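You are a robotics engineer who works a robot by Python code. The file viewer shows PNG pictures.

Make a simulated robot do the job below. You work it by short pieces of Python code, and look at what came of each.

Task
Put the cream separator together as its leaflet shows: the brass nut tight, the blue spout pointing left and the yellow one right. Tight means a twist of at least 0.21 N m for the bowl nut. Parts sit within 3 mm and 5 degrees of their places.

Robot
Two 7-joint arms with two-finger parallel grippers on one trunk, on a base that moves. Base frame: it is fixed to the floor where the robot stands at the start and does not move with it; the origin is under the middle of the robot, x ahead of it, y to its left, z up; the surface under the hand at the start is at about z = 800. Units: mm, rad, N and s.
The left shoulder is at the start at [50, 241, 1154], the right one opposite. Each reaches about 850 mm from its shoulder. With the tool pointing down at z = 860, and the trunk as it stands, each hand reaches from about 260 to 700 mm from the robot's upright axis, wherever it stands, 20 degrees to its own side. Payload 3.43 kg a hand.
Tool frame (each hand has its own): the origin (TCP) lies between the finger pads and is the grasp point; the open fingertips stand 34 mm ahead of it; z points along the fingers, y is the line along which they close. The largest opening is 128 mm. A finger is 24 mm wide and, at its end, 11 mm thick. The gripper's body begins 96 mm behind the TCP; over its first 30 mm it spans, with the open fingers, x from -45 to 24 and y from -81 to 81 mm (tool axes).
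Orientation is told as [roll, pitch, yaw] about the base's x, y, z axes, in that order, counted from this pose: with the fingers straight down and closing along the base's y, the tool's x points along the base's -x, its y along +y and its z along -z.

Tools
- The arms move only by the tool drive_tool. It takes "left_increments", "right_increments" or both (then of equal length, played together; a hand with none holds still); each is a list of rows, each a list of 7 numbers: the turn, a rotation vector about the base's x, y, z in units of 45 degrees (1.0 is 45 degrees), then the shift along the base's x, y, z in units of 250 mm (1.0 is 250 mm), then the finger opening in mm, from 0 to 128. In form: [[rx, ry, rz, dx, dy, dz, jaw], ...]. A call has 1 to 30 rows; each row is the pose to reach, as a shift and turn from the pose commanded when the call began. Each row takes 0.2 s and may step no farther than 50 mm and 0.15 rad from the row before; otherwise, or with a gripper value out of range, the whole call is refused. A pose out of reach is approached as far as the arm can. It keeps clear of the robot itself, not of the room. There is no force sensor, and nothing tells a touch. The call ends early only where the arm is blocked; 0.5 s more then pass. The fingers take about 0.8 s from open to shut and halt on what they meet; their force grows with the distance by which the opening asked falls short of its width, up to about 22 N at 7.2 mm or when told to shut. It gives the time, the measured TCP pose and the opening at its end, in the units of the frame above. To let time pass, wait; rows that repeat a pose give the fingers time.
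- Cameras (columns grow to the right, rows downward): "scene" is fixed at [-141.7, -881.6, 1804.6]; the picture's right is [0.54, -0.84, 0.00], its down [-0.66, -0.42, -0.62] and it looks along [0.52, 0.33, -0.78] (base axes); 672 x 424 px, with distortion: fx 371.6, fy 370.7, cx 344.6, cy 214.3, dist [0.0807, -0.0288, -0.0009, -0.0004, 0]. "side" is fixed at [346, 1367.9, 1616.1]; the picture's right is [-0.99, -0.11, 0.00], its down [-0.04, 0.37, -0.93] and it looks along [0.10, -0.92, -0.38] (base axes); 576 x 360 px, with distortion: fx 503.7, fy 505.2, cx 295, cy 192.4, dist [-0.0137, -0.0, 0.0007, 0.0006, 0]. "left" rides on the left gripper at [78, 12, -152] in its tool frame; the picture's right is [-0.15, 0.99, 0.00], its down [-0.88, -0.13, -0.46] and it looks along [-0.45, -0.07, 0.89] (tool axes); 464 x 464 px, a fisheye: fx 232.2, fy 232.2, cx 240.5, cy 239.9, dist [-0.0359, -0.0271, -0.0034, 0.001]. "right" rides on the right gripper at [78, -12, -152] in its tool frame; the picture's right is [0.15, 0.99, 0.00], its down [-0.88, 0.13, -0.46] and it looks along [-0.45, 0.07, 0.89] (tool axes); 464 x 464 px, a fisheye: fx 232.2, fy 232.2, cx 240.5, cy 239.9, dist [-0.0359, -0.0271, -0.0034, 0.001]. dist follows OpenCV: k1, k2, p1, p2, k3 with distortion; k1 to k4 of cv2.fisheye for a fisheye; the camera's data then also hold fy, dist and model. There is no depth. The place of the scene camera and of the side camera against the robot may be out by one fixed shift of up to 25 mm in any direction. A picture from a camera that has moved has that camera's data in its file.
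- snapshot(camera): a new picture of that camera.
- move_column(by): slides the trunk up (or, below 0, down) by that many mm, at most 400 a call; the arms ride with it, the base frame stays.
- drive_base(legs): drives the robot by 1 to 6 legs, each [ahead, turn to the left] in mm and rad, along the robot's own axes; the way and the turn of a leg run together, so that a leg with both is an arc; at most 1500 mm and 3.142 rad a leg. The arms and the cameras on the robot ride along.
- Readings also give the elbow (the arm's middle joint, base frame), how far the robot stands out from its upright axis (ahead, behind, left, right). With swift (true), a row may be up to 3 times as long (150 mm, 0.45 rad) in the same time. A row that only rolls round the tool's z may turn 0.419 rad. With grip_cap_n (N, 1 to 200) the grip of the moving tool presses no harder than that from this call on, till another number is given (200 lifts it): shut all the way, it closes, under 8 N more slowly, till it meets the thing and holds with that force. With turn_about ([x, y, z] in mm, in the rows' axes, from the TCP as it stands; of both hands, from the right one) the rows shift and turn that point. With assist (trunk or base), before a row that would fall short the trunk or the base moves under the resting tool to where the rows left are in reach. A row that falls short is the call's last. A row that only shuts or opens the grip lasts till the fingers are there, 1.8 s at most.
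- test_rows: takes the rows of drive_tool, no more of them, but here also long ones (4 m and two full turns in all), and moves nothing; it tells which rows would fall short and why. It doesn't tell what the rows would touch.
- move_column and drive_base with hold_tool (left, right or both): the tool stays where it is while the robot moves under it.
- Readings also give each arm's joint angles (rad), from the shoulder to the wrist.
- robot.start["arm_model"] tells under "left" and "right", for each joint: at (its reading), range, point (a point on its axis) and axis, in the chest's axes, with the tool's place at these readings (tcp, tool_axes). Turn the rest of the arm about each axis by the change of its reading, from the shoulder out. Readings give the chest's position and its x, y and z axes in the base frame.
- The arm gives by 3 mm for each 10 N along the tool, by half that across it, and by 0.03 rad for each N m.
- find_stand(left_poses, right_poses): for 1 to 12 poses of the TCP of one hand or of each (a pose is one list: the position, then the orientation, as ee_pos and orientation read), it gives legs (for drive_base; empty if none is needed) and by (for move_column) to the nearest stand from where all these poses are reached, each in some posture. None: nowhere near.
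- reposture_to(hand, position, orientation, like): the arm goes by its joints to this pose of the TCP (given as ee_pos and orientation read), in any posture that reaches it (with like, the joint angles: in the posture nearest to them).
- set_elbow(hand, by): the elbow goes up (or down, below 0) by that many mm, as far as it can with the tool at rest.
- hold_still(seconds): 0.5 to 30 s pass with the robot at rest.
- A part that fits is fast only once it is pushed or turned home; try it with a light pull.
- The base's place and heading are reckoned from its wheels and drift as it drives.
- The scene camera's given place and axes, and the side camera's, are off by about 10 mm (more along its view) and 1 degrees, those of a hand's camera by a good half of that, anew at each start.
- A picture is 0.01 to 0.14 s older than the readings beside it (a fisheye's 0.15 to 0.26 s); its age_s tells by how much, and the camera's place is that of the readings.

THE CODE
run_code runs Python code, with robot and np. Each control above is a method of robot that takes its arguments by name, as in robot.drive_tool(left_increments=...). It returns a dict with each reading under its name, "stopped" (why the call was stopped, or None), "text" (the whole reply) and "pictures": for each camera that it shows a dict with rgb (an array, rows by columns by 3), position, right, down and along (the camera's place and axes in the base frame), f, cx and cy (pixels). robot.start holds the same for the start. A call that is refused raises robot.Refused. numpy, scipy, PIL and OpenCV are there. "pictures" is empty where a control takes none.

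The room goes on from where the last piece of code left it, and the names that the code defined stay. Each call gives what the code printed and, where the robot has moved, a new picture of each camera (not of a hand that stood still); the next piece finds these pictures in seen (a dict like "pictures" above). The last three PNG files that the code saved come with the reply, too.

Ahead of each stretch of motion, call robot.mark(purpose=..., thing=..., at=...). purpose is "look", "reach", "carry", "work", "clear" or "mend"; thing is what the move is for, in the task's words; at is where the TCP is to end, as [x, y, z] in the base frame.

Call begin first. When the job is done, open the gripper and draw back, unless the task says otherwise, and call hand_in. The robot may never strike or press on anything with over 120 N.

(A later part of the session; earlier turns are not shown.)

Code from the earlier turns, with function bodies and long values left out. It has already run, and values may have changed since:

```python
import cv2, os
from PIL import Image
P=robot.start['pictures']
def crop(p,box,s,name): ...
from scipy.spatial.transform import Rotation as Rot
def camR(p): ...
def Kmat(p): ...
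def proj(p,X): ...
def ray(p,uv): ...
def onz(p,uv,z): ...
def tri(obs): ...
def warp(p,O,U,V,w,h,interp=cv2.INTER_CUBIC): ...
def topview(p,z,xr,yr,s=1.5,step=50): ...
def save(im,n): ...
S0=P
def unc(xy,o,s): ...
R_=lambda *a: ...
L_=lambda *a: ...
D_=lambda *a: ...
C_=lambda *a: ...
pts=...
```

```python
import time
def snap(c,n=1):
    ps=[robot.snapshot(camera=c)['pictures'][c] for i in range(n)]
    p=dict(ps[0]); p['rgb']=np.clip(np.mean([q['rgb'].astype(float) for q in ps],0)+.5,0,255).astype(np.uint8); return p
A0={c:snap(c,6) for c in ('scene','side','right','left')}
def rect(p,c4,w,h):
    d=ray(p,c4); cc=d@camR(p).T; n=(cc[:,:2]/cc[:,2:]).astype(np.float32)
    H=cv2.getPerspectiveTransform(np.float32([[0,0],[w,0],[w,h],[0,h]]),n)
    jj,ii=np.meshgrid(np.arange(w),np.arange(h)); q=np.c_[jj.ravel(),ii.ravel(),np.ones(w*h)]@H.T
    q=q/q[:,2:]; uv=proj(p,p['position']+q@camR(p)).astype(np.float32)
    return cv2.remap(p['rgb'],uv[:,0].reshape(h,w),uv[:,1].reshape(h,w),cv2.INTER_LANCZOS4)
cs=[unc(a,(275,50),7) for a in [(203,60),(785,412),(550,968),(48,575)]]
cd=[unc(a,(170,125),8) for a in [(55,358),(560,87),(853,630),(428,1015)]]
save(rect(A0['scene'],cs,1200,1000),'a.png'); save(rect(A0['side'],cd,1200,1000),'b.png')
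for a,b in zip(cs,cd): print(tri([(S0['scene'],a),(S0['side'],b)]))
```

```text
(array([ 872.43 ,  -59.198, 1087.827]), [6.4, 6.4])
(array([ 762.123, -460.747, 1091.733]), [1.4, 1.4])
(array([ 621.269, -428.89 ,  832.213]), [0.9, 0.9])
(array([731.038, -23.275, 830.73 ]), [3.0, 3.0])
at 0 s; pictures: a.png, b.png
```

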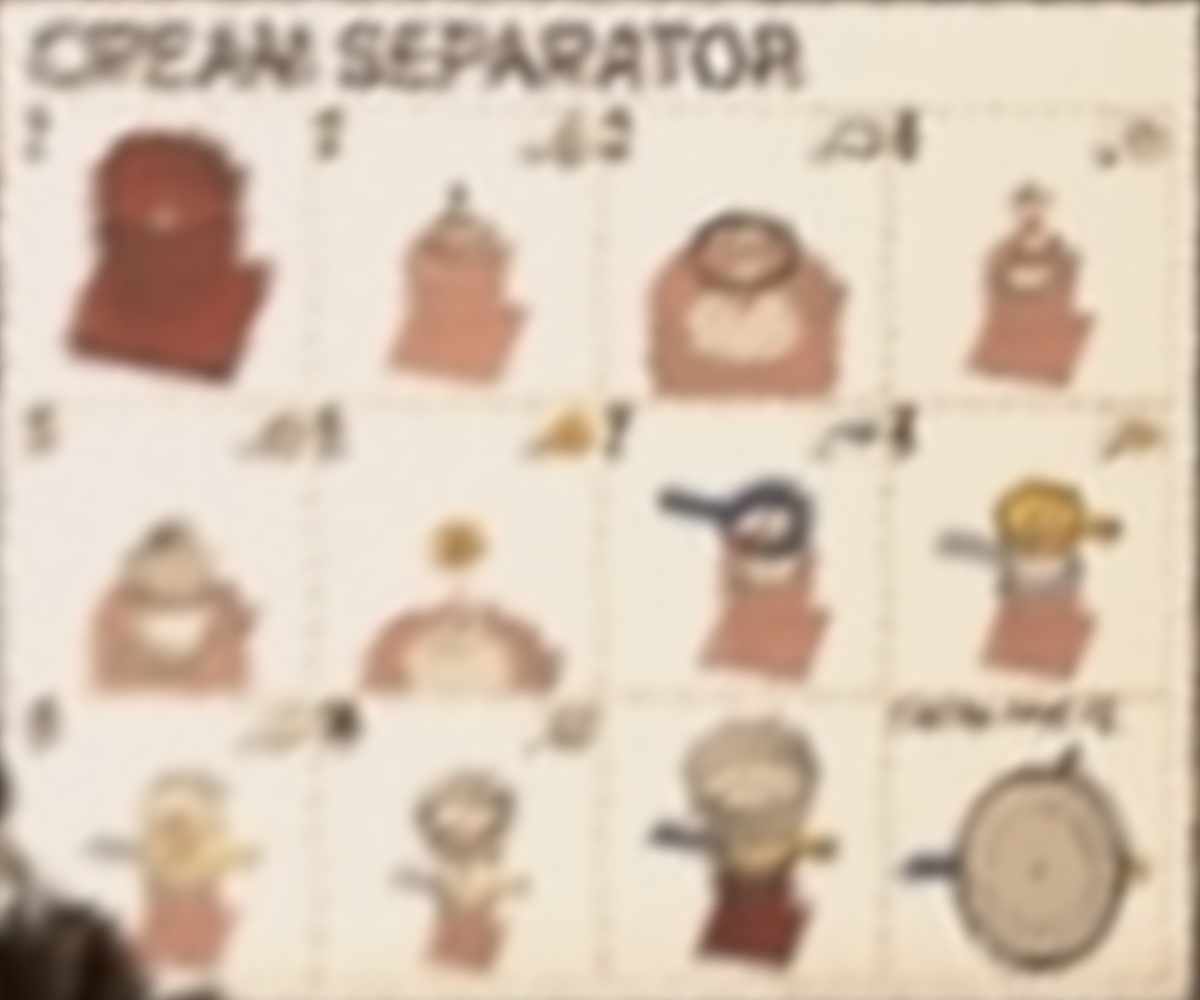

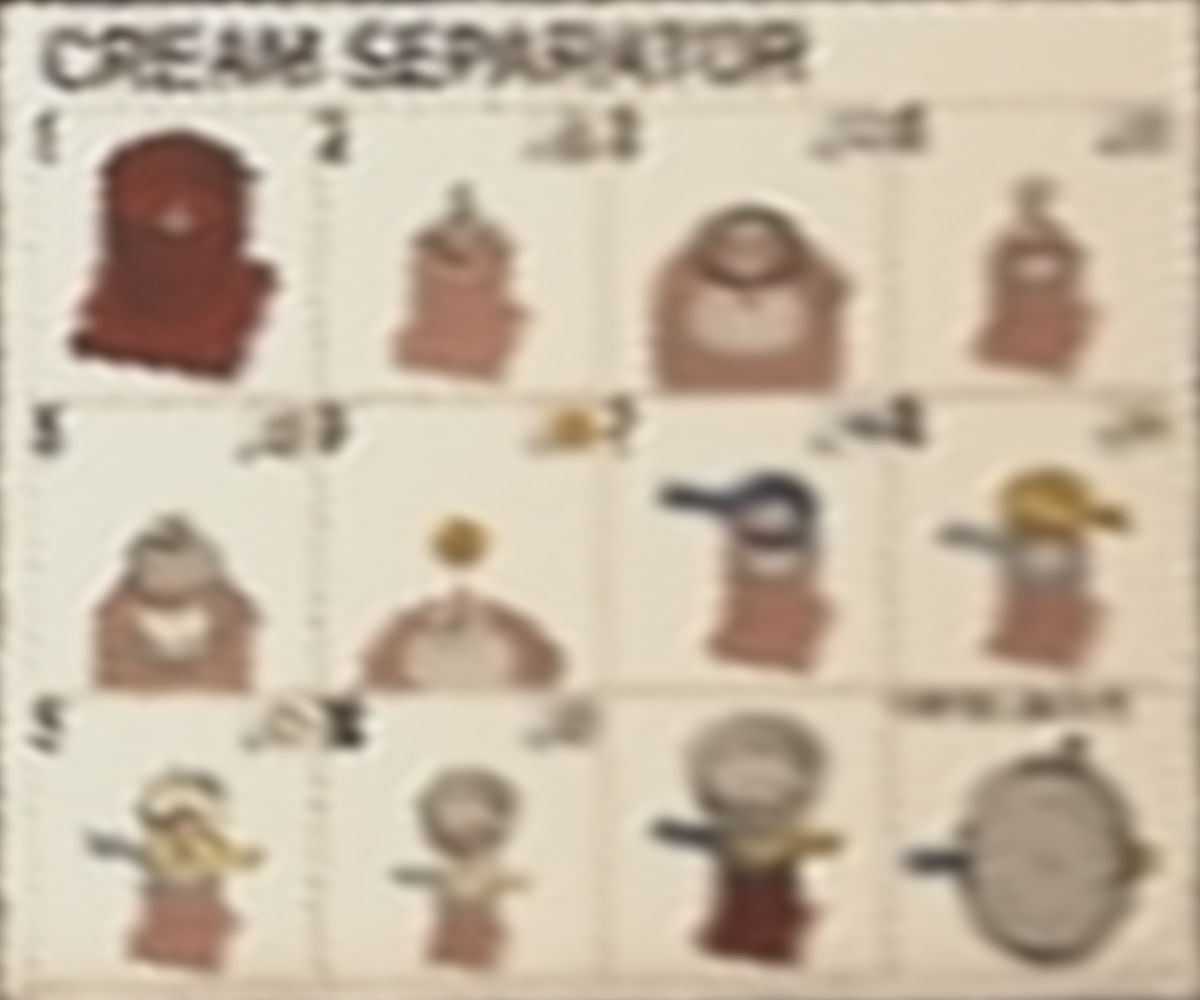

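```python
R0=np.diag([-1.,1,-1])
def toolR(o): return Rot.from_euler('xyz',o).as_matrix()@R0
st=robot.start
for h in('right','left'):
    p=A0[h]; Rt=toolR(st[h+'_orientation']); T=np.array(st[h+'_ee_pos'])
    print(h,Rt.T@(p['position']-T), camR(p)@Rt)
def overlay(p,box,s,curves=(),points=(),name=None,gain=1,gamma=1):
    im=Image.fromarray(p['rgb']).crop(box); im=np.array(im.resize((int(im.width*s),int(im.height*s)),Image.BICUBIC))
    if gain!=1 or gamma!=1: im=np.clip(255*(im/255.)**gamma*gain,0,255).astype(np.uint8)
    f=lambda X:((proj(p,X)-np.array(box[:2])+.5)*s-.5)
    for c in curves:
        for q in f(c): cv2.circle(im,tuple(np.round(q).astype(int)),1,(0,255,0),-1)
    for c in points:
        for q in f(c): cv2.drawMarker(im,tuple(np.round(q).astype(int)),(0,255,255),cv2.MARKER_CROSS,9,1)
    if name: save(im,name)
    return im
def seg(a,b,n=20): return np.linspace(np.array(a,float),np.array(b,float),n)
def fingers(T,Rt,w):
    cs=[]
    for s in(-1,1):
        y=s*w/2
        cs+=[seg([-12,y,34],[12,y,34],8),seg([-12,y,34],[-12,y,-60]),seg([12,y,34],[12,y,-60]),seg([12,y,34],[12,y+s*11,34],4)]
    return [T+c@Rt.T for c in cs]
overlay(A0['right'],(50,180,390,350),4,fingers(np.array(st['right_ee_pos']),toolR(st['right_orientation']),128),name='a.png',gamma=.6)
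overlay(A0['left'],(70,180,420,380),4,fingers(np.array(st['left_ee_pos']),toolR(st['left_orientation']),128),name='b.png',gamma=.6)
crop(A0['scene'],(40,60,340,410),3,'c.png')
```

```text
right [  76.235  -11.43  -153.365] [[ 0.148  0.989 -0.003]
 [-0.881  0.13  -0.455]
 [-0.45   0.07   0.891]]
left [  76.252   12.1   -151.524] [[-0.147  0.989  0.001]
 [-0.881 -0.13  -0.455]
 [-0.45  -0.067  0.89 ]]
at 0 s; pictures: a.png, b.png, c.png
```

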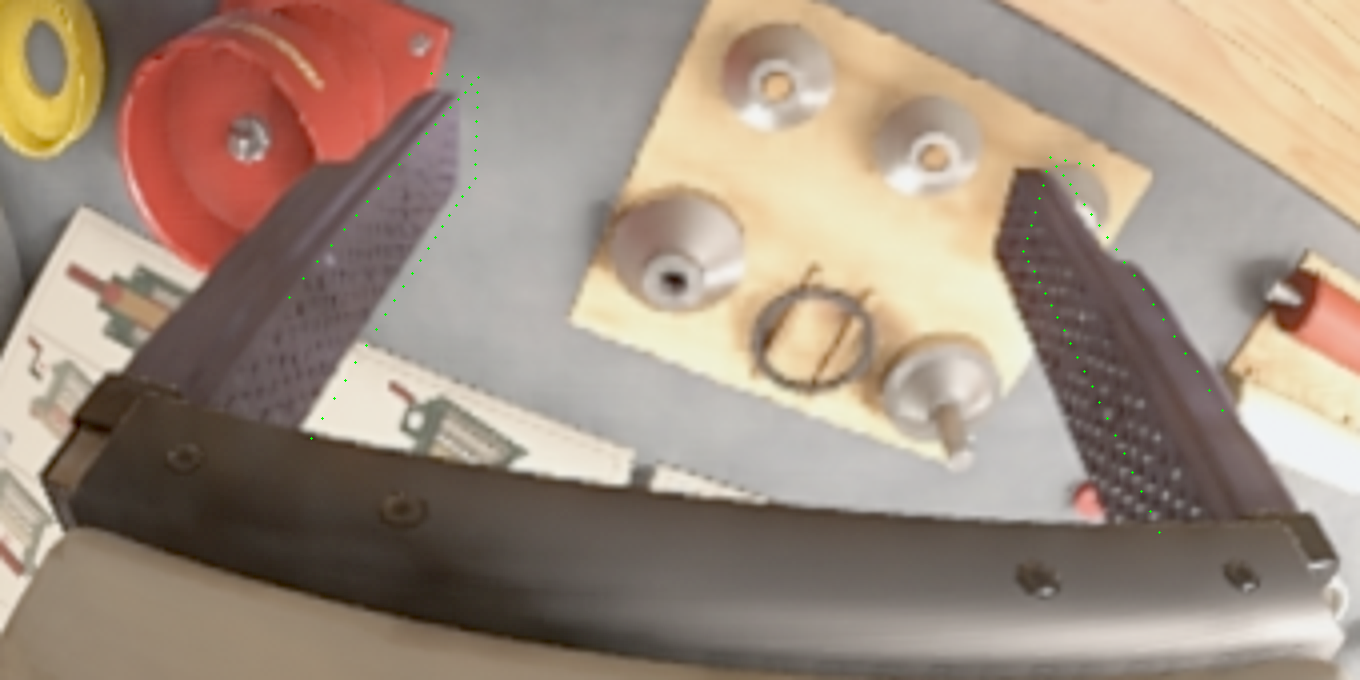

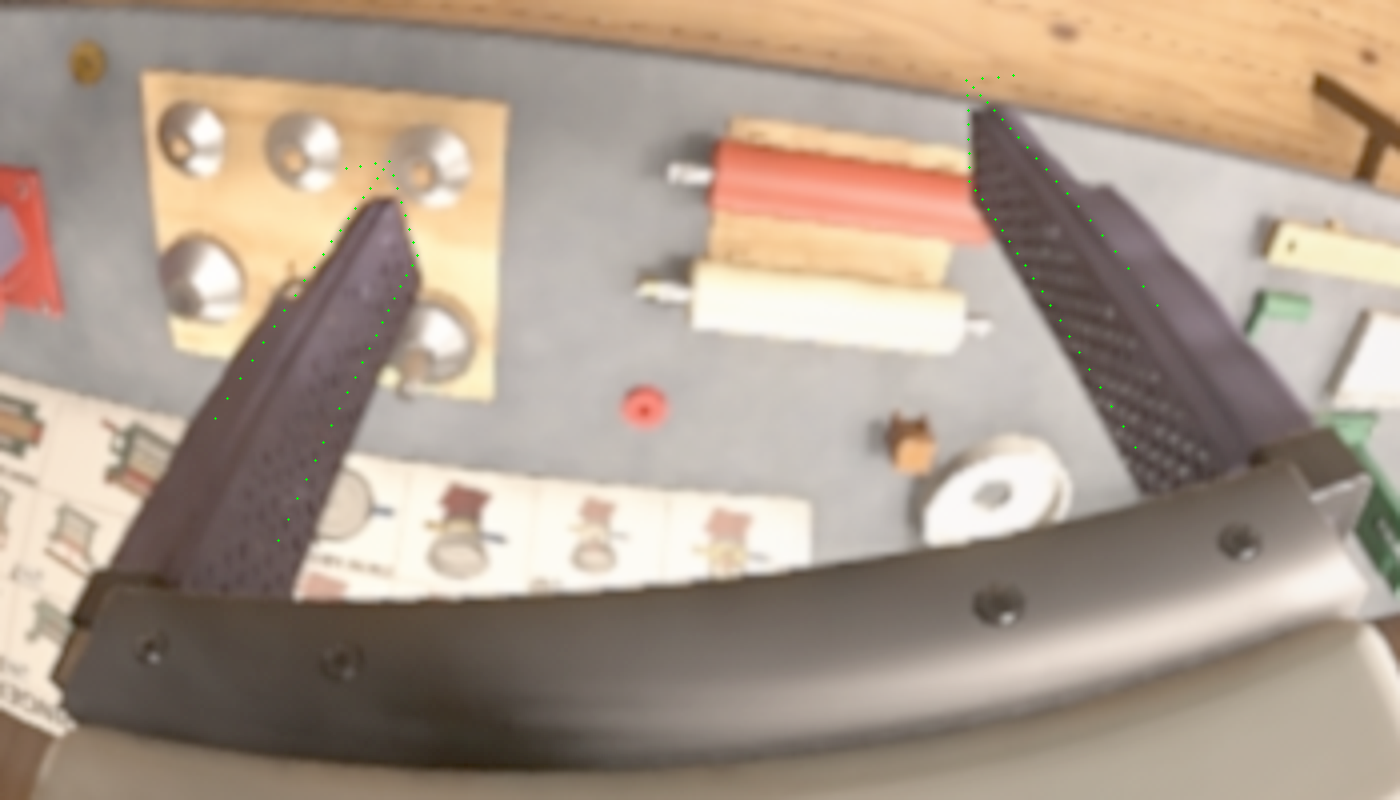

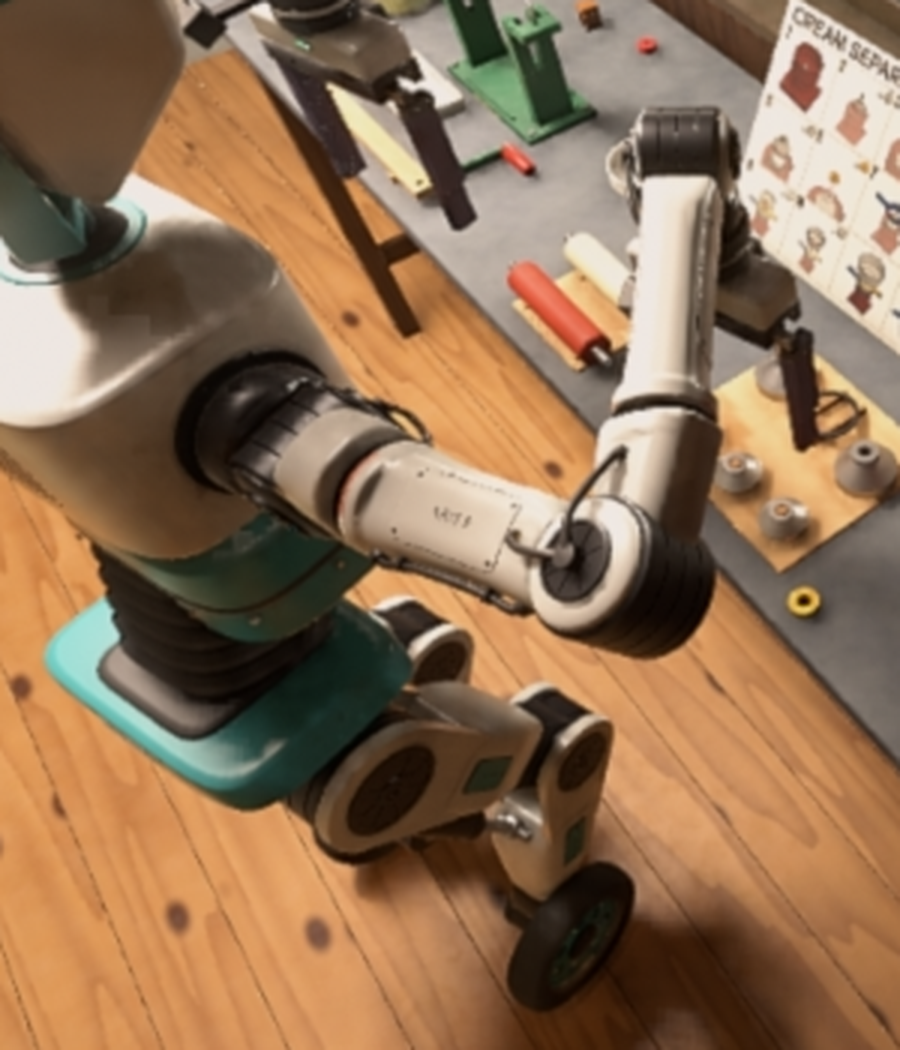

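```python
r=robot.snapshot(camera='right')
print(r['text']); p=r['pictures']['right']; print(p['position'],camR(p), list(r.keys()))
from scipy.spatial.transform import Slerp
from scipy.interpolate import CubicSpline, PchipInterpolator
D=np.pi/180
CMD={h:(np.array(st[h+'_ee_pos'],float),Rot.from_euler('xyz',[0,0,0]),128.) for h in('left','right')}
def ori(o):
    if isinstance(o,Rot): return o
    if np.isscalar(o): return Rot.from_euler('z',o*D)
    return Rot.from_euler('xyz',np.array(o)*D)
def plan(h,wps,v=32.,w=0.11,blend=30.,nmin=2,tail=0):
    """wps: list of (pos, ori, jaw); polyline with rounded corners and an eased speed profile"""
    p0,r0,j0=CMD[h]
    Ps=[p0];Rs=[r0];Js=[j0]
    for (p,o,j) in wps:
        Ps.append(Ps[-1] if p is None else np.array(p,float)); Rs.append(Rs[-1] if o is None else ori(o)); Js.append(Js[-1] if j is None else float(j))
    L=[max(np.linalg.norm(Ps[i+1]-Ps[i])/v,(Rs[i+1]*Rs[i].inv()).magnitude()/w,1e-3) for i in range(len(wps))]
    s=np.r_[0,np.cumsum(L)]; tot=s[-1]
    n=max(nmin,int(np.ceil(tot))+2 if tot>2 else int(np.ceil(tot))+1)
    sp=np.ones(n)
    if n>=5: sp[0]=.45;sp[1]=.85;sp[-1]=.3;sp[-2]=.7
    elif n>=3: sp[0]=.6;sp[-1]=.5
    t=np.cumsum(sp)/sp.sum()*tot
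    sl=Slerp(s,Rot.concatenate(Rs)); Ps=np.array(Ps)
    lin=lambda q:np.array([np.interp(q,s,Ps[:,k]) for k in range(3)])
    out=[]
    for q in t:
        q=min(q,tot); b=min(blend/v,q,tot-q)
        pos=np.mean([lin(q+e*b) for e in np.linspace(-1,1,9)],0)
        out.append((pos,sl(q),float(np.interp(q,s,Js))))
    return out+[out[-1]]*tail
def torows(h,poses):
    p0,r0,_=CMD[h]
    return [[*map(float,(r*r0.inv()).as_rotvec()/(np.pi/4)),*map(float,(p-p0)/250),float(np.clip(j,0,128))] for p,r,j in poses]
LOG=[]
def show(r,hs=('right',)):
    for h in hs: print(h,r[h+'_ee_pos'],np.round(np.array(r[h+'_orientation'])/D,2),'w',r[h+'_gripper_width'],'cmd',CMD[h][0],'q',r[h+'_joint angles'])
    print('t',r['t'],'stopped',r['stopped'],'base',r['robot x, y, heading'],'chest',r['chest position'])
def run(h,poses,**kw):
    global last
    for i in range(0,len(poses),30):
        ch=poses[i:i+30]
        r=robot.drive_tool(**{h+'_increments':torows(h,ch)},**kw); last=r
        CMD[h]=ch[-1]
        if r['stopped']: print('STOPPED',r['text']); break
    show(r,(h,)); return r
def go(h,wps,v=32.,w=0.11,blend=30.,nmin=2,tail=0,**kw): return run(h,plan(h,wps,v,w,blend,nmin,tail),**kw)
def test(h,wps):
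    poses=[(np.array(p,float),ori(o),j) for p,o,j in wps]
    print(robot.test_rows(**{h+'_increments':torows(h,poses)})['text'])
def shot(h,tag,n=3):
    rs=[robot.snapshot(camera=h) for i in range(n)]
    p=dict(rs[-1]['pictures'][h]); p['rgb']=np.clip(np.mean([q['pictures'][h]['rgb'].astype(float) for q in rs],0)+.5,0,255).astype(np.uint8)
    p['tag']=tag;p['cam']=h;p['rd']={k:v for k,v in rs[-1].items() if k not in('pictures','text')}
    IM[tag]=p; return p
IM={}
shot('right','r0');shot('left','l0')
test('right',[((420,-335,1030),-5,100),((530,-262,960),-15,60),((530,-262,860),-15,60),((530,-262,1050),-15,60),((410,-640,1050),-50,60),((410,-640,930),-50,60)])
```

```text
taken
[ 230.7 -415.6 1241.4] [[-0.147  0.989  0.002]
 [ 0.881  0.13   0.456]
 [ 0.451  0.068 -0.89 ]] ['stopped', 'text', 'taken', 'pictures']
right hand would fall short: row 3 (row 3: joint 1, 2 at its end (1 is at the shoulder); short by 12.0 mm and 0.0 rad; another posture of the arm reaches the last pose; with assist the robot looks for a place from which the rows are in reach)
at 0 s; pictures: scene, side
```

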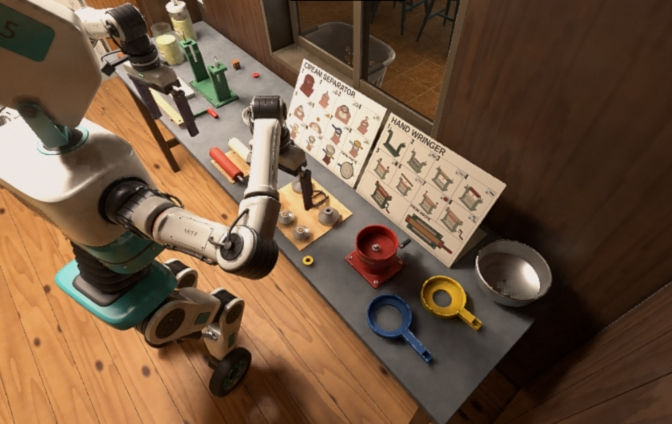

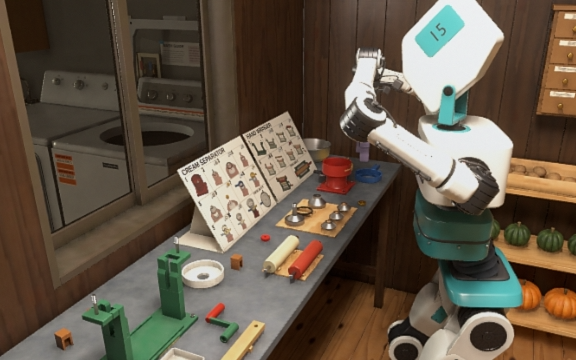

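```python
last=robot.start
def shot(h,tag,n=3):
    rs=[robot.snapshot(camera=h) for i in range(n)]
    p=dict(rs[-1]['pictures'][h]); p['rgb']=np.clip(np.mean([q['pictures'][h]['rgb'].astype(float) for q in rs],0)+.5,0,255).astype(np.uint8)
    p['tag']=tag;p['cam']=h;p['rd']={k:v for k,v in last.items() if k not in('pictures','text','arm_model')}
    IM[tag]=p; return p
for t_ in('r0','l0'): IM[t_]['rd']={k:v for k,v in last.items() if k not in('pictures','text','arm_model')}
AM=robot.start['arm_model']
def fk(h,q,full=False):
    m=AM[h];R=np.eye(3);t=np.zeros(3);pts=[];ax=[]
    for i in range(7):
        a=np.array(m['axis'][i]);a=a/np.linalg.norm(a);p=np.array(m['point'][i])
        pts.append(R@p+t);ax.append(R@a)
        Ri=Rot.from_rotvec(a*(q[i]-m['at'][i])).as_matrix()
        t=R@(p-Ri@p)+t;R=R@Ri
    T=R@np.array(m['tcp'])+t; Rt=R@np.array(m['tool_axes']).T
    return (T,Rt,np.array(pts),np.array(ax)) if full else (T,Rt)
def ik(h,pos,o,q0,chest=(0,0,1153),hd=0,reg=0.0):
    Rc=Rot.from_euler('z',hd*D).as_matrix(); pos=Rc.T@(np.array(pos,float)-chest); Rd=Rc.T@ori(o).as_matrix()@R0
    rg=np.array(AM[h]['range']); q=np.clip(np.array(q0,float),rg[:,0],rg[:,1])
    for it in range(80):
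        T,Rt,pts,ax=fk(h,q,True)
        e=np.r_[(pos-T)/300,Rot.from_matrix(Rd@Rt.T).as_rotvec()]
        if np.linalg.norm(e)<1e-4: break
        J=np.vstack([np.cross(ax,T-pts).T/300,ax.T])
        dq=J.T@np.linalg.solve(J@J.T+1e-3*np.eye(6),e)
        fr=~(((q<=rg[:,0])&(dq<0))|((q>=rg[:,1])&(dq>0))); J=J*fr
        dq=J.T@np.linalg.solve(J@J.T+1e-3*np.eye(6),e)
        q=np.clip(q+dq*min(1,.4/max(np.abs(dq).max(),1e-9)),rg[:,0],rg[:,1])
    return q,np.linalg.norm(e),np.minimum(q-rg[:,0],rg[:,1]-q).min(),Rc@pts[3]+chest
rng=np.random.default_rng(0)
def fam(h,pos,o,n=40,**k):
    rg=np.array(AM[h]['range']);S=[ik(h,pos,o,rng.uniform(rg[:,0],rg[:,1]),**k) for i in range(n)]
    return sorted([s for s in S if s[1]<1e-3],key=lambda s:-s[2])
for cz in(1153,1225):
  for pos,o in [((530,-262,860),-15),((530,-262,1050),-15),((410,-640,1050),-50),((410,-640,930),-50),((292,-465,830),-40),((362,-390,840),-30)]:
    F=fam('right',pos,o,chest=(0,0,cz));print(cz,pos,len(F))
    for s in F[:4]: print('   ',np.round(s[0],2),round(s[2],2),np.round(s[3]))
```

```text
1153 (530, -262, 860) 15
    [ 1.69  0.72 -1.94  1.45  1.7  -1.3   0.95] 0.63 [ 295. -431. 1175.]
    [ 1.14  0.69 -1.07  1.45 -1.93  1.73 -2.24] 0.28 [ 281. -425. 1056.]
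    [ 1.1   0.68 -1.01  1.45  1.18 -1.76  0.89] 0.25 [ 280. -422. 1048.]
    [ 1.06  0.66 -0.95  1.45 -2.01  1.79 -2.26] 0.22 [ 279. -417. 1039.]
1153 (530, -262, 1050) 19
    [ 2.16  0.64 -2.1   1.37  2.05 -1.53  0.85] 0.47 [ 270. -413. 1288.]
    [ 2.16  0.64 -2.1   1.37  2.05 -1.53  0.85] 0.46 [ 270. -413. 1289.]
    [ 2.13  0.66 -2.04  1.37 -1.13  1.56 -2.28] 0.45 [ 272. -417. 1281.]
    [ 2.21  0.62 -2.18  1.37  2.11 -1.49  0.83] 0.38 [ 268. -408. 1299.]
1153 (410, -640, 1050) 26
    [ 2.18  0.35  1.94  1.01 -2.37 -1.45 -0.32] 0.5 [ 288. -366. 1309.]
    [ 2.    0.31  1.68  1.01 -2.05 -1.59 -0.43] 0.42 [ 313. -356. 1271.]
    [-0.51  2.03  0.34  1.01  2.02 -1.6   0.51] 0.4 [ 136. -517. 1268.]
    [ 1.96  0.31  1.62  1.01 -1.98 -1.62 -0.45] 0.38 [ 318. -355. 1262.]
1153 (410, -640, 930) 27
    [ 1.81  0.31  1.83  1.12 -1.92 -1.38 -0.5 ] 0.63 [ 333. -354. 1216.]
    [ 1.94  0.35  2.    1.12 -2.15 -1.26 -0.43] 0.57 [ 318. -365. 1248.]
    [ 1.84  1.38 -1.87  1.12 -1.51  1.56 -2.53] 0.45 [ 126. -542. 1168.]
    [-0.72  1.9   0.37  1.12 -1.18  1.36 -2.58] 0.42 [ 135. -532. 1222.]
1153 (292, -465, 830) 25
    [ 0.61  1.77 -1.03  2.09 -1.64  1.13 -2.06] 0.42 [  33. -549. 1195.]
    [ 0.86  1.75 -1.25  2.09 -1.66  1.18 -2.06] 0.42 [  27. -550. 1181.]
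    [-0.02  1.95 -0.57  2.09 -1.5   0.88 -2.06] 0.42 [  69. -534. 1256.]
    [ 1.53  1.74 -1.83  2.09  1.42 -1.3   1.06] 0.42 [  16. -550. 1149.]
1153 (362, -390, 840) 19
    [ 0.66  1.38 -0.84  2.04 -1.78  1.49 -2.02] 0.48 [ 105. -543. 1104.]
    [ 0.54  1.36 -0.69  2.04 -1.8   1.52 -2.02] 0.48 [ 103. -542. 1094.]
    [ 0.86  1.41 -1.06  2.04  1.39 -1.45  1.13] 0.48 [ 107. -544. 1117.]
    [ 0.81  1.4  -1.    2.04  1.38 -1.46  1.13] 0.48 [ 107. -544. 1114.]
1225 (530, -262, 860) 22
    [ 1.24  0.71 -1.46  1.37 -1.8   1.42 -2.22] 0.59 [ 285. -429. 1147.]
    [ 1.22  0.71 -1.43  1.37 -1.81  1.43 -2.22] 0.58 [ 284. -428. 1143.]
    [ 1.2   0.71 -1.4   1.37 -1.83  1.44 -2.22] 0.56 [ 283. -428. 1139.]
    [ 1.12  0.69 -1.27  1.37  1.24 -1.51  0.9 ] 0.5 [ 278. -424. 1121.]
1225 (530, -262, 1050) 24
    [ 1.82  0.74 -1.76  1.44 -1.39  1.58 -2.2 ] 0.43 [ 285. -436. 1280.]
    [ 2.06  0.67 -2.15  1.44 -1.16  1.38 -2.26] 0.42 [ 279. -420. 1334.]
    [ 2.11  0.64 -2.23  1.44 -1.1   1.34 -2.28] 0.34 [ 278. -414. 1346.]
    [ 2.11  0.64 -2.24  1.44 -1.09  1.33 -2.28] 0.33 [ 278. -413. 1348.]
1225 (410, -640, 1050) 24
    [ 2.05  0.35  1.98  1.1  -2.26 -1.32 -0.39] 0.58 [ 306. -365. 1349.]
    [-0.63  1.91  0.42  1.1   1.93 -1.49  0.56] 0.52 [ 131. -530. 1304.]
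    [ 1.85  0.3   1.71  1.1  -1.91 -1.5  -0.49] 0.51 [ 331. -350. 1302.]
    [-0.54  2.1   0.01  1.1   2.26 -1.32  0.46] 0.47 [ 147. -509. 1349.]
1225 (410, -640, 930) 28
    [ 1.28  1.37 -1.41  1.1   1.57 -1.44  0.6 ] 0.57 [ 129. -541. 1205.]
    [ 1.21  1.37 -1.31  1.1   1.55 -1.46  0.6 ] 0.55 [ 128. -541. 1201.]
    [ 1.42  0.29  1.58  1.1  -1.42 -1.54 -0.52] 0.47 [ 338. -348. 1180.]
    [ 1.16  1.36 -1.24  1.1  -1.61  1.47 -2.54] 0.46 [ 128. -541. 1198.]
1225 (292, -465, 830) 32
    [ 1.47  1.64 -2.03  1.99 -1.81  1.06 -2.03] 0.52 [  47. -552. 1216.]
    [ 1.36  1.63 -1.92  1.99  1.33 -1.05  1.11] 0.52 [  48. -552. 1218.]
    [-0.6   1.19  0.29  1.99 -2.    1.4  -2.15] 0.52 [   5. -532. 1125.]
    [ 0.12  1.66 -0.75  1.99  1.38 -0.96  1.14] 0.52 [  63. -551. 1241.]
1225 (362, -390, 840) 29
    [ 0.87  1.35 -1.28  1.95 -1.86  1.26 -2.  ] 0.57 [ 120. -539. 1174.]
    [ 0.93  1.35 -1.35  1.95 -1.85  1.25 -1.99] 0.57 [ 122. -540. 1177.]
    [ 0.59  1.32 -0.96  1.95 -1.9   1.33 -2.02] 0.57 [ 112. -537. 1154.]
    [ 0.86  1.35 -1.27  1.95  1.28 -1.26  1.14] 0.57 [ 120. -539. 1173.]
at 0 s; pictures: none, as the robot has not moved
```

```python
q0=np.array(last['right_joint angles'])
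for pos,o in [((400,-345,1040),-25),((440,-320,1030),-25)]:
  for g in ([1.9,1.0,-1.7,1.8,-1.3,1.6,-2.0],[1.7,1.0,-1.4,1.8,-1.3,1.8,-2.0]):
    q1,e,m,el=ik('right',pos,o,g); print(q1,e,m,el)
    for s in np.linspace(0,1,7):
        T,Rt,pts,ax=fk('right',q0+(q1-q0)*s,True); print('   ',np.round(T+[0,0,1153]),np.round(Rt[:,2],2),np.round(pts[3]+[0,0,1153]))
```

```text
[ 2.02   1.203 -1.704  1.909 -1.322  1.787 -1.983] 1.2403557091303651e-06 0.22045681497624026 [ 168.051 -523.354 1206.904]
    [ 308. -405. 1088.] [ 0.  0. -1.] [  56. -541. 1233.]
    [ 311. -412. 1067.] [ 0.01  0.1  -0.99] [  49. -548. 1199.]
    [ 324. -402. 1046.] [ 0.01  0.19 -0.98] [  60. -551. 1169.]
    [ 343. -382. 1032.] [ 0.    0.23 -0.97] [  86. -550. 1151.]
    [ 364. -359. 1026.] [-0.01  0.22 -0.98] [ 119. -544. 1152.]
    [ 383. -344. 1028.] [-0.02  0.14 -0.99] [ 149. -535. 1171.]
    [ 400. -345. 1040.] [ 0. -0. -1.] [ 168. -523. 1207.]
[ 1.764  1.202 -1.397  1.909 -1.38   1.879 -1.962] 7.196514982863578e-07 0.12820466165004385 [ 177.075 -523.154 1181.392]
    [ 308. -405. 1088.] [ 0.  0. -1.] [  56. -541. 1233.]
    [ 311. -414. 1069.] [ 0.01  0.09 -1.  ] [  50. -548. 1200.]
    [ 322. -409. 1050.] [ 0.01  0.16 -0.99] [  61. -551. 1170.]
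    [ 340. -393. 1035.] [ 0.    0.19 -0.98] [  85. -550. 1149.]
    [ 360. -373. 1028.] [-0.01  0.18 -0.98] [ 117. -544. 1144.]
    [ 381. -354. 1030.] [-0.01  0.12 -0.99] [ 150. -535. 1155.]
    [ 400. -345. 1040.] [ 0. -0. -1.] [ 177. -523. 1181.]
[ 1.968  1.062 -1.718  1.786 -1.339  1.725 -1.977] 7.321426988540804e-05 0.28217537841645757 [ 206.292 -502.23  1215.39 ]
    [ 308. -405. 1088.] [ 0.  0. -1.] [  56. -541. 1233.]
    [ 317. -410. 1062.] [ 0.02  0.13 -0.99] [  52. -549. 1192.]
    [ 337. -396. 1037.] [ 0.02  0.24 -0.97] [  71. -551. 1158.]
    [ 364. -369. 1020.] [-0.    0.29 -0.96] [ 105. -546. 1140.]
    [ 391. -339. 1013.] [-0.03  0.27 -0.96] [ 147. -536. 1143.]
    [ 417. -319. 1016.] [-0.03  0.17 -0.99] [ 183. -521. 1170.]
    [ 440. -320. 1030.] [-0. -0. -1.] [ 206. -502. 1215.]
[ 1.739  1.062 -1.425  1.786 -1.424  1.838 -1.955] 7.779865831390556e-05 0.1693350762403354 [ 215.382 -502.245 1184.001]
    [ 308. -405. 1088.] [ 0.  0. -1.] [  56. -541. 1233.]
    [ 317. -414. 1065.] [ 0.02  0.11 -0.99] [  53. -549. 1193.]
    [ 335. -406. 1041.] [ 0.02  0.2  -0.98] [  71. -551. 1158.]
    [ 360. -385. 1024.] [ 0.    0.25 -0.97] [ 103. -547. 1136.]
    [ 388. -357. 1015.] [-0.02  0.23 -0.97] [ 143. -537. 1133.]
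    [ 415. -333. 1017.] [-0.02  0.15 -0.99] [ 183. -522. 1149.]
    [ 440. -320. 1030.] [ 0. -0. -1.] [ 215. -502. 1184.]
at 0 s; pictures: none, as the robot has not moved
```

```python
robot.mark(purpose='reach',thing='bowl base',at=[530,-262,880])
last=robot.reposture_to(hand='right',position=[400,-345,1040],orientation=[0,0,-25*D],like=[2.02,1.203,-1.704,1.909,-1.322,1.787,-1.983])
CMD['right']=(np.array([400,-345,1040.]),ori(-25),128.)
show(last); print(last['text'])
p=shot('right','r1'); crop(p,(0,0,464,464),2.4,'a.png')
Rt=toolR(last['right_orientation']);print(Rt.T@(p['position']-last['right_ee_pos']), camR(p)@Rt)
```

```text
right [399.2, -344.2, 1039.2] [ -0.06  -0.17 -24.92] w 128.0 cmd [ 400. -345. 1040.] q [1.96, 1.204, -1.628, 1.909, -1.335, 1.81, -1.979]
t 3.7 stopped None base [0.7, -0.1, -0.003] chest [-0.8, 0.2, 1152.7]
t: 3.7
left_ee_pos: [301.5, -46.6, 1177.0]
left_orientation: [-0.002, 0.001, 0.0]
left_gripper_width: 127.7
left_joint angles: [2.101, 0.051, -1.26, 1.559, -1.018, 1.869, -1.464]
left_elbow: [315.6, 240.3, 1314.3]
right_ee_pos: [399.2, -344.2, 1039.2]
right_orientation: [-0.001, -0.003, -0.435]
right_gripper_width: 128.0
right_joint angles: [1.96, 1.204, -1.628, 1.909, -1.335, 1.81, -1.979]
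right_elbow: [171.7, -520.7, 1200.6]
trunk travel left (down, up): [-325.0, 76.0]
robot x, y, heading: [0.7, -0.1, -0.003]
stands out: [449.0, 280.0, 300.0, 586.0]
chest position: [-0.8, 0.2, 1152.7]
chest axes: [[1.0, 0.0, 0.0], [0.0, 1.0, -0.0002], [0.0, 0.0002, 1.0]]
[  76.09   -11.023 -152.718] [[ 0.147  0.989 -0.001]
 [-0.881  0.131 -0.455]
 [-0.45   0.068  0.891]]
at 4 s; pictures: scene, right, side, a.png
```

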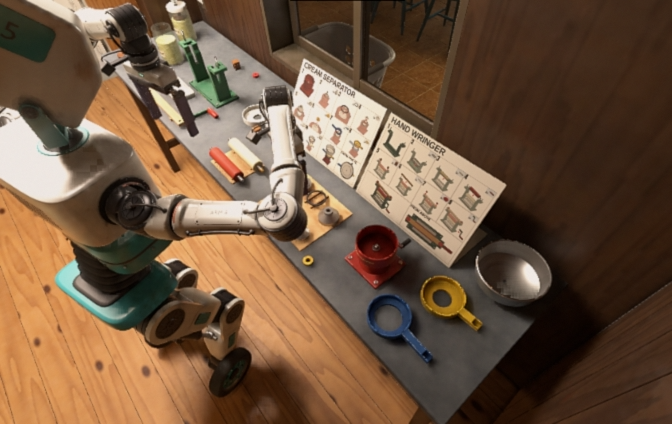

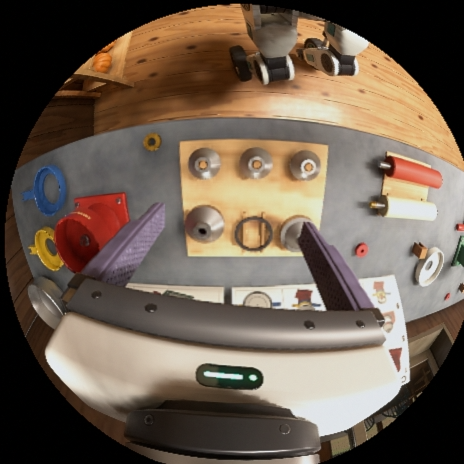

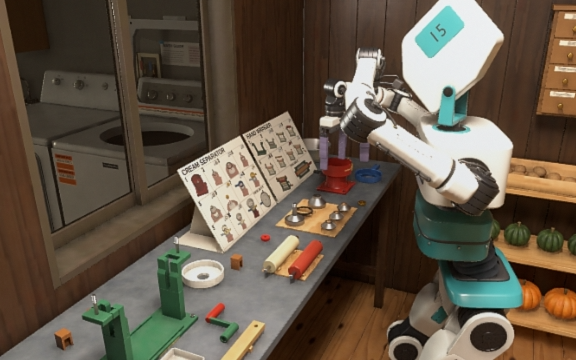

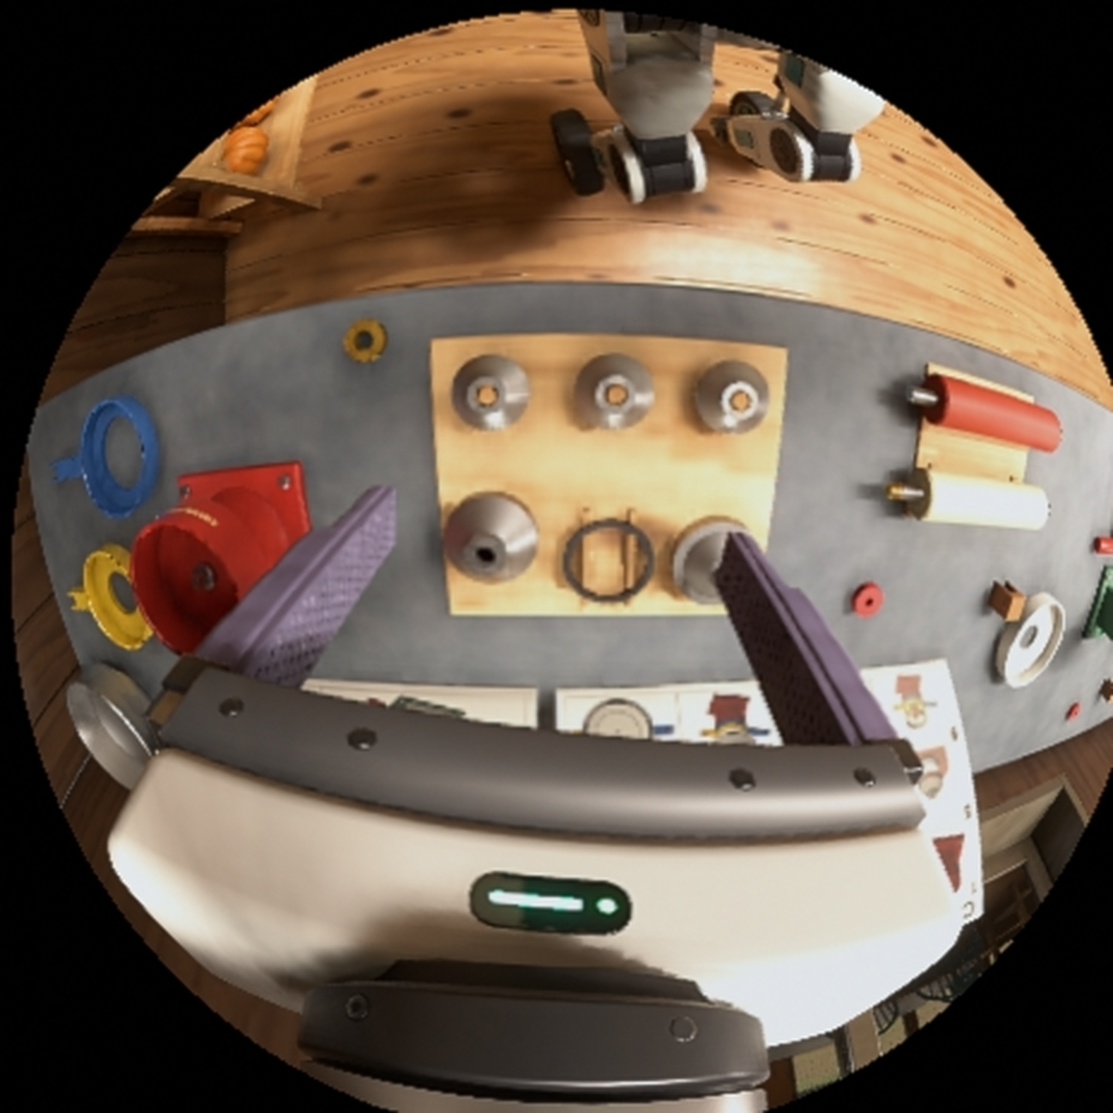

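```python
o=Rot.from_euler('z',-8*D)*Rot.from_euler('y',-62*D)
test('right',[((590,-300,1065),o,128),((520,-270,985),-25,100)])
robot.mark(purpose='look',thing='cream separator leaflet',at=[590,-300,1065])
go('right',[((590,-300,1065),o,128)],w=0.125)
p=shot('right','r2',5); crop(p,(60,60,420,330),4,'a.png')
Rt=toolR(last['right_orientation']);print(Rt.T@(p['position']-last['right_ee_pos']), camR(p)@Rt)
```

```text
every row is in reach
right [589.6, -300.2, 1063.2] [  0.52 -61.94  -8.42] w 128.0 cmd [ 590. -300. 1065.] q [1.789, 1.115, -1.74, 2.112, -2.522, 1.166, -1.765]
t 6.4 stopped None base [0.7, -0.1, -0.003] chest [1.0, -0.4, 1150.4]
[  77.139  -11.243 -151.389] [[ 0.148  0.989 -0.001]
 [-0.88   0.131 -0.457]
 [-0.452  0.068  0.89 ]]
at 6 s; pictures: scene, right, side, a.png
```

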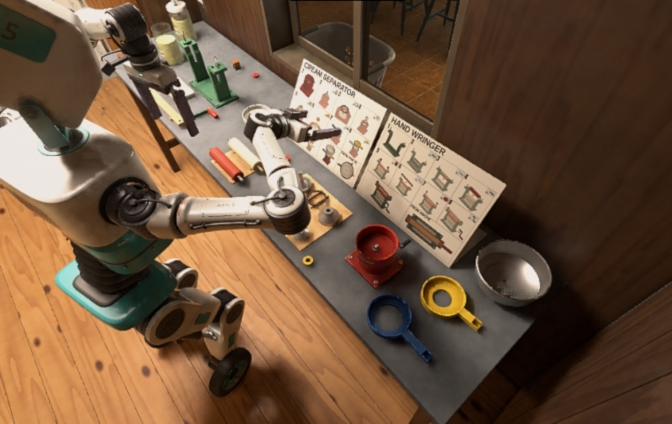

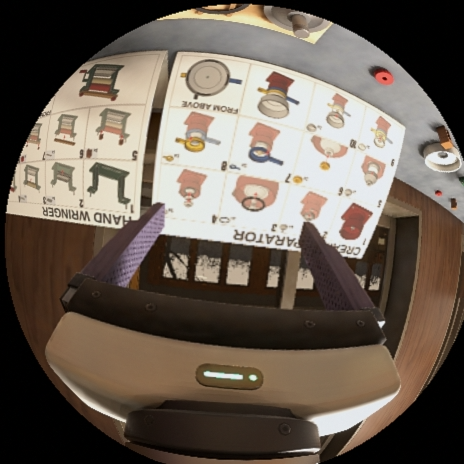

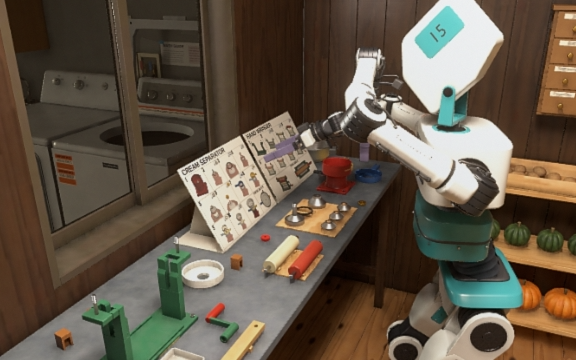

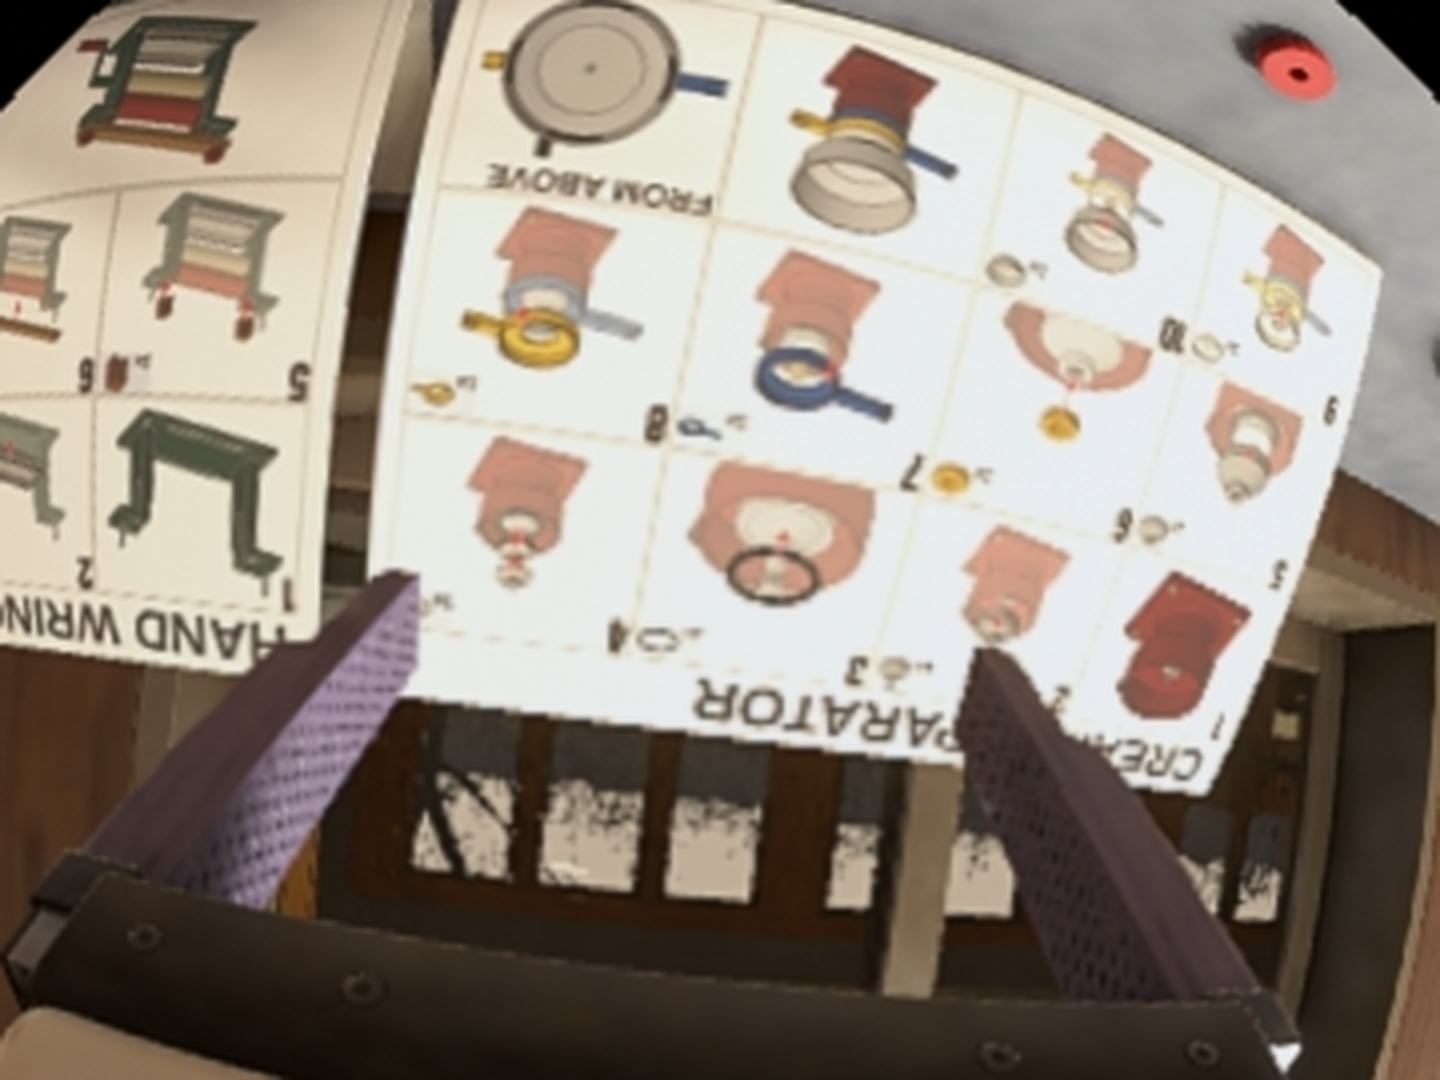

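```python
p=IM['r2']
c4=[(360.5,259),(151,233.5),(176.5,52),(405,127.5)]
im=rect(p,c4,2100,1500)
im=np.clip(255*(im/255.)**1.5,0,255).astype(np.uint8)
save(im[:800,:1200],'a.png'); save(im[:1100,1000:],'b.png'); save(im[550:,:1200],'c.png')
```

```text
at 6 s; pictures: a.png, b.png, c.png
```

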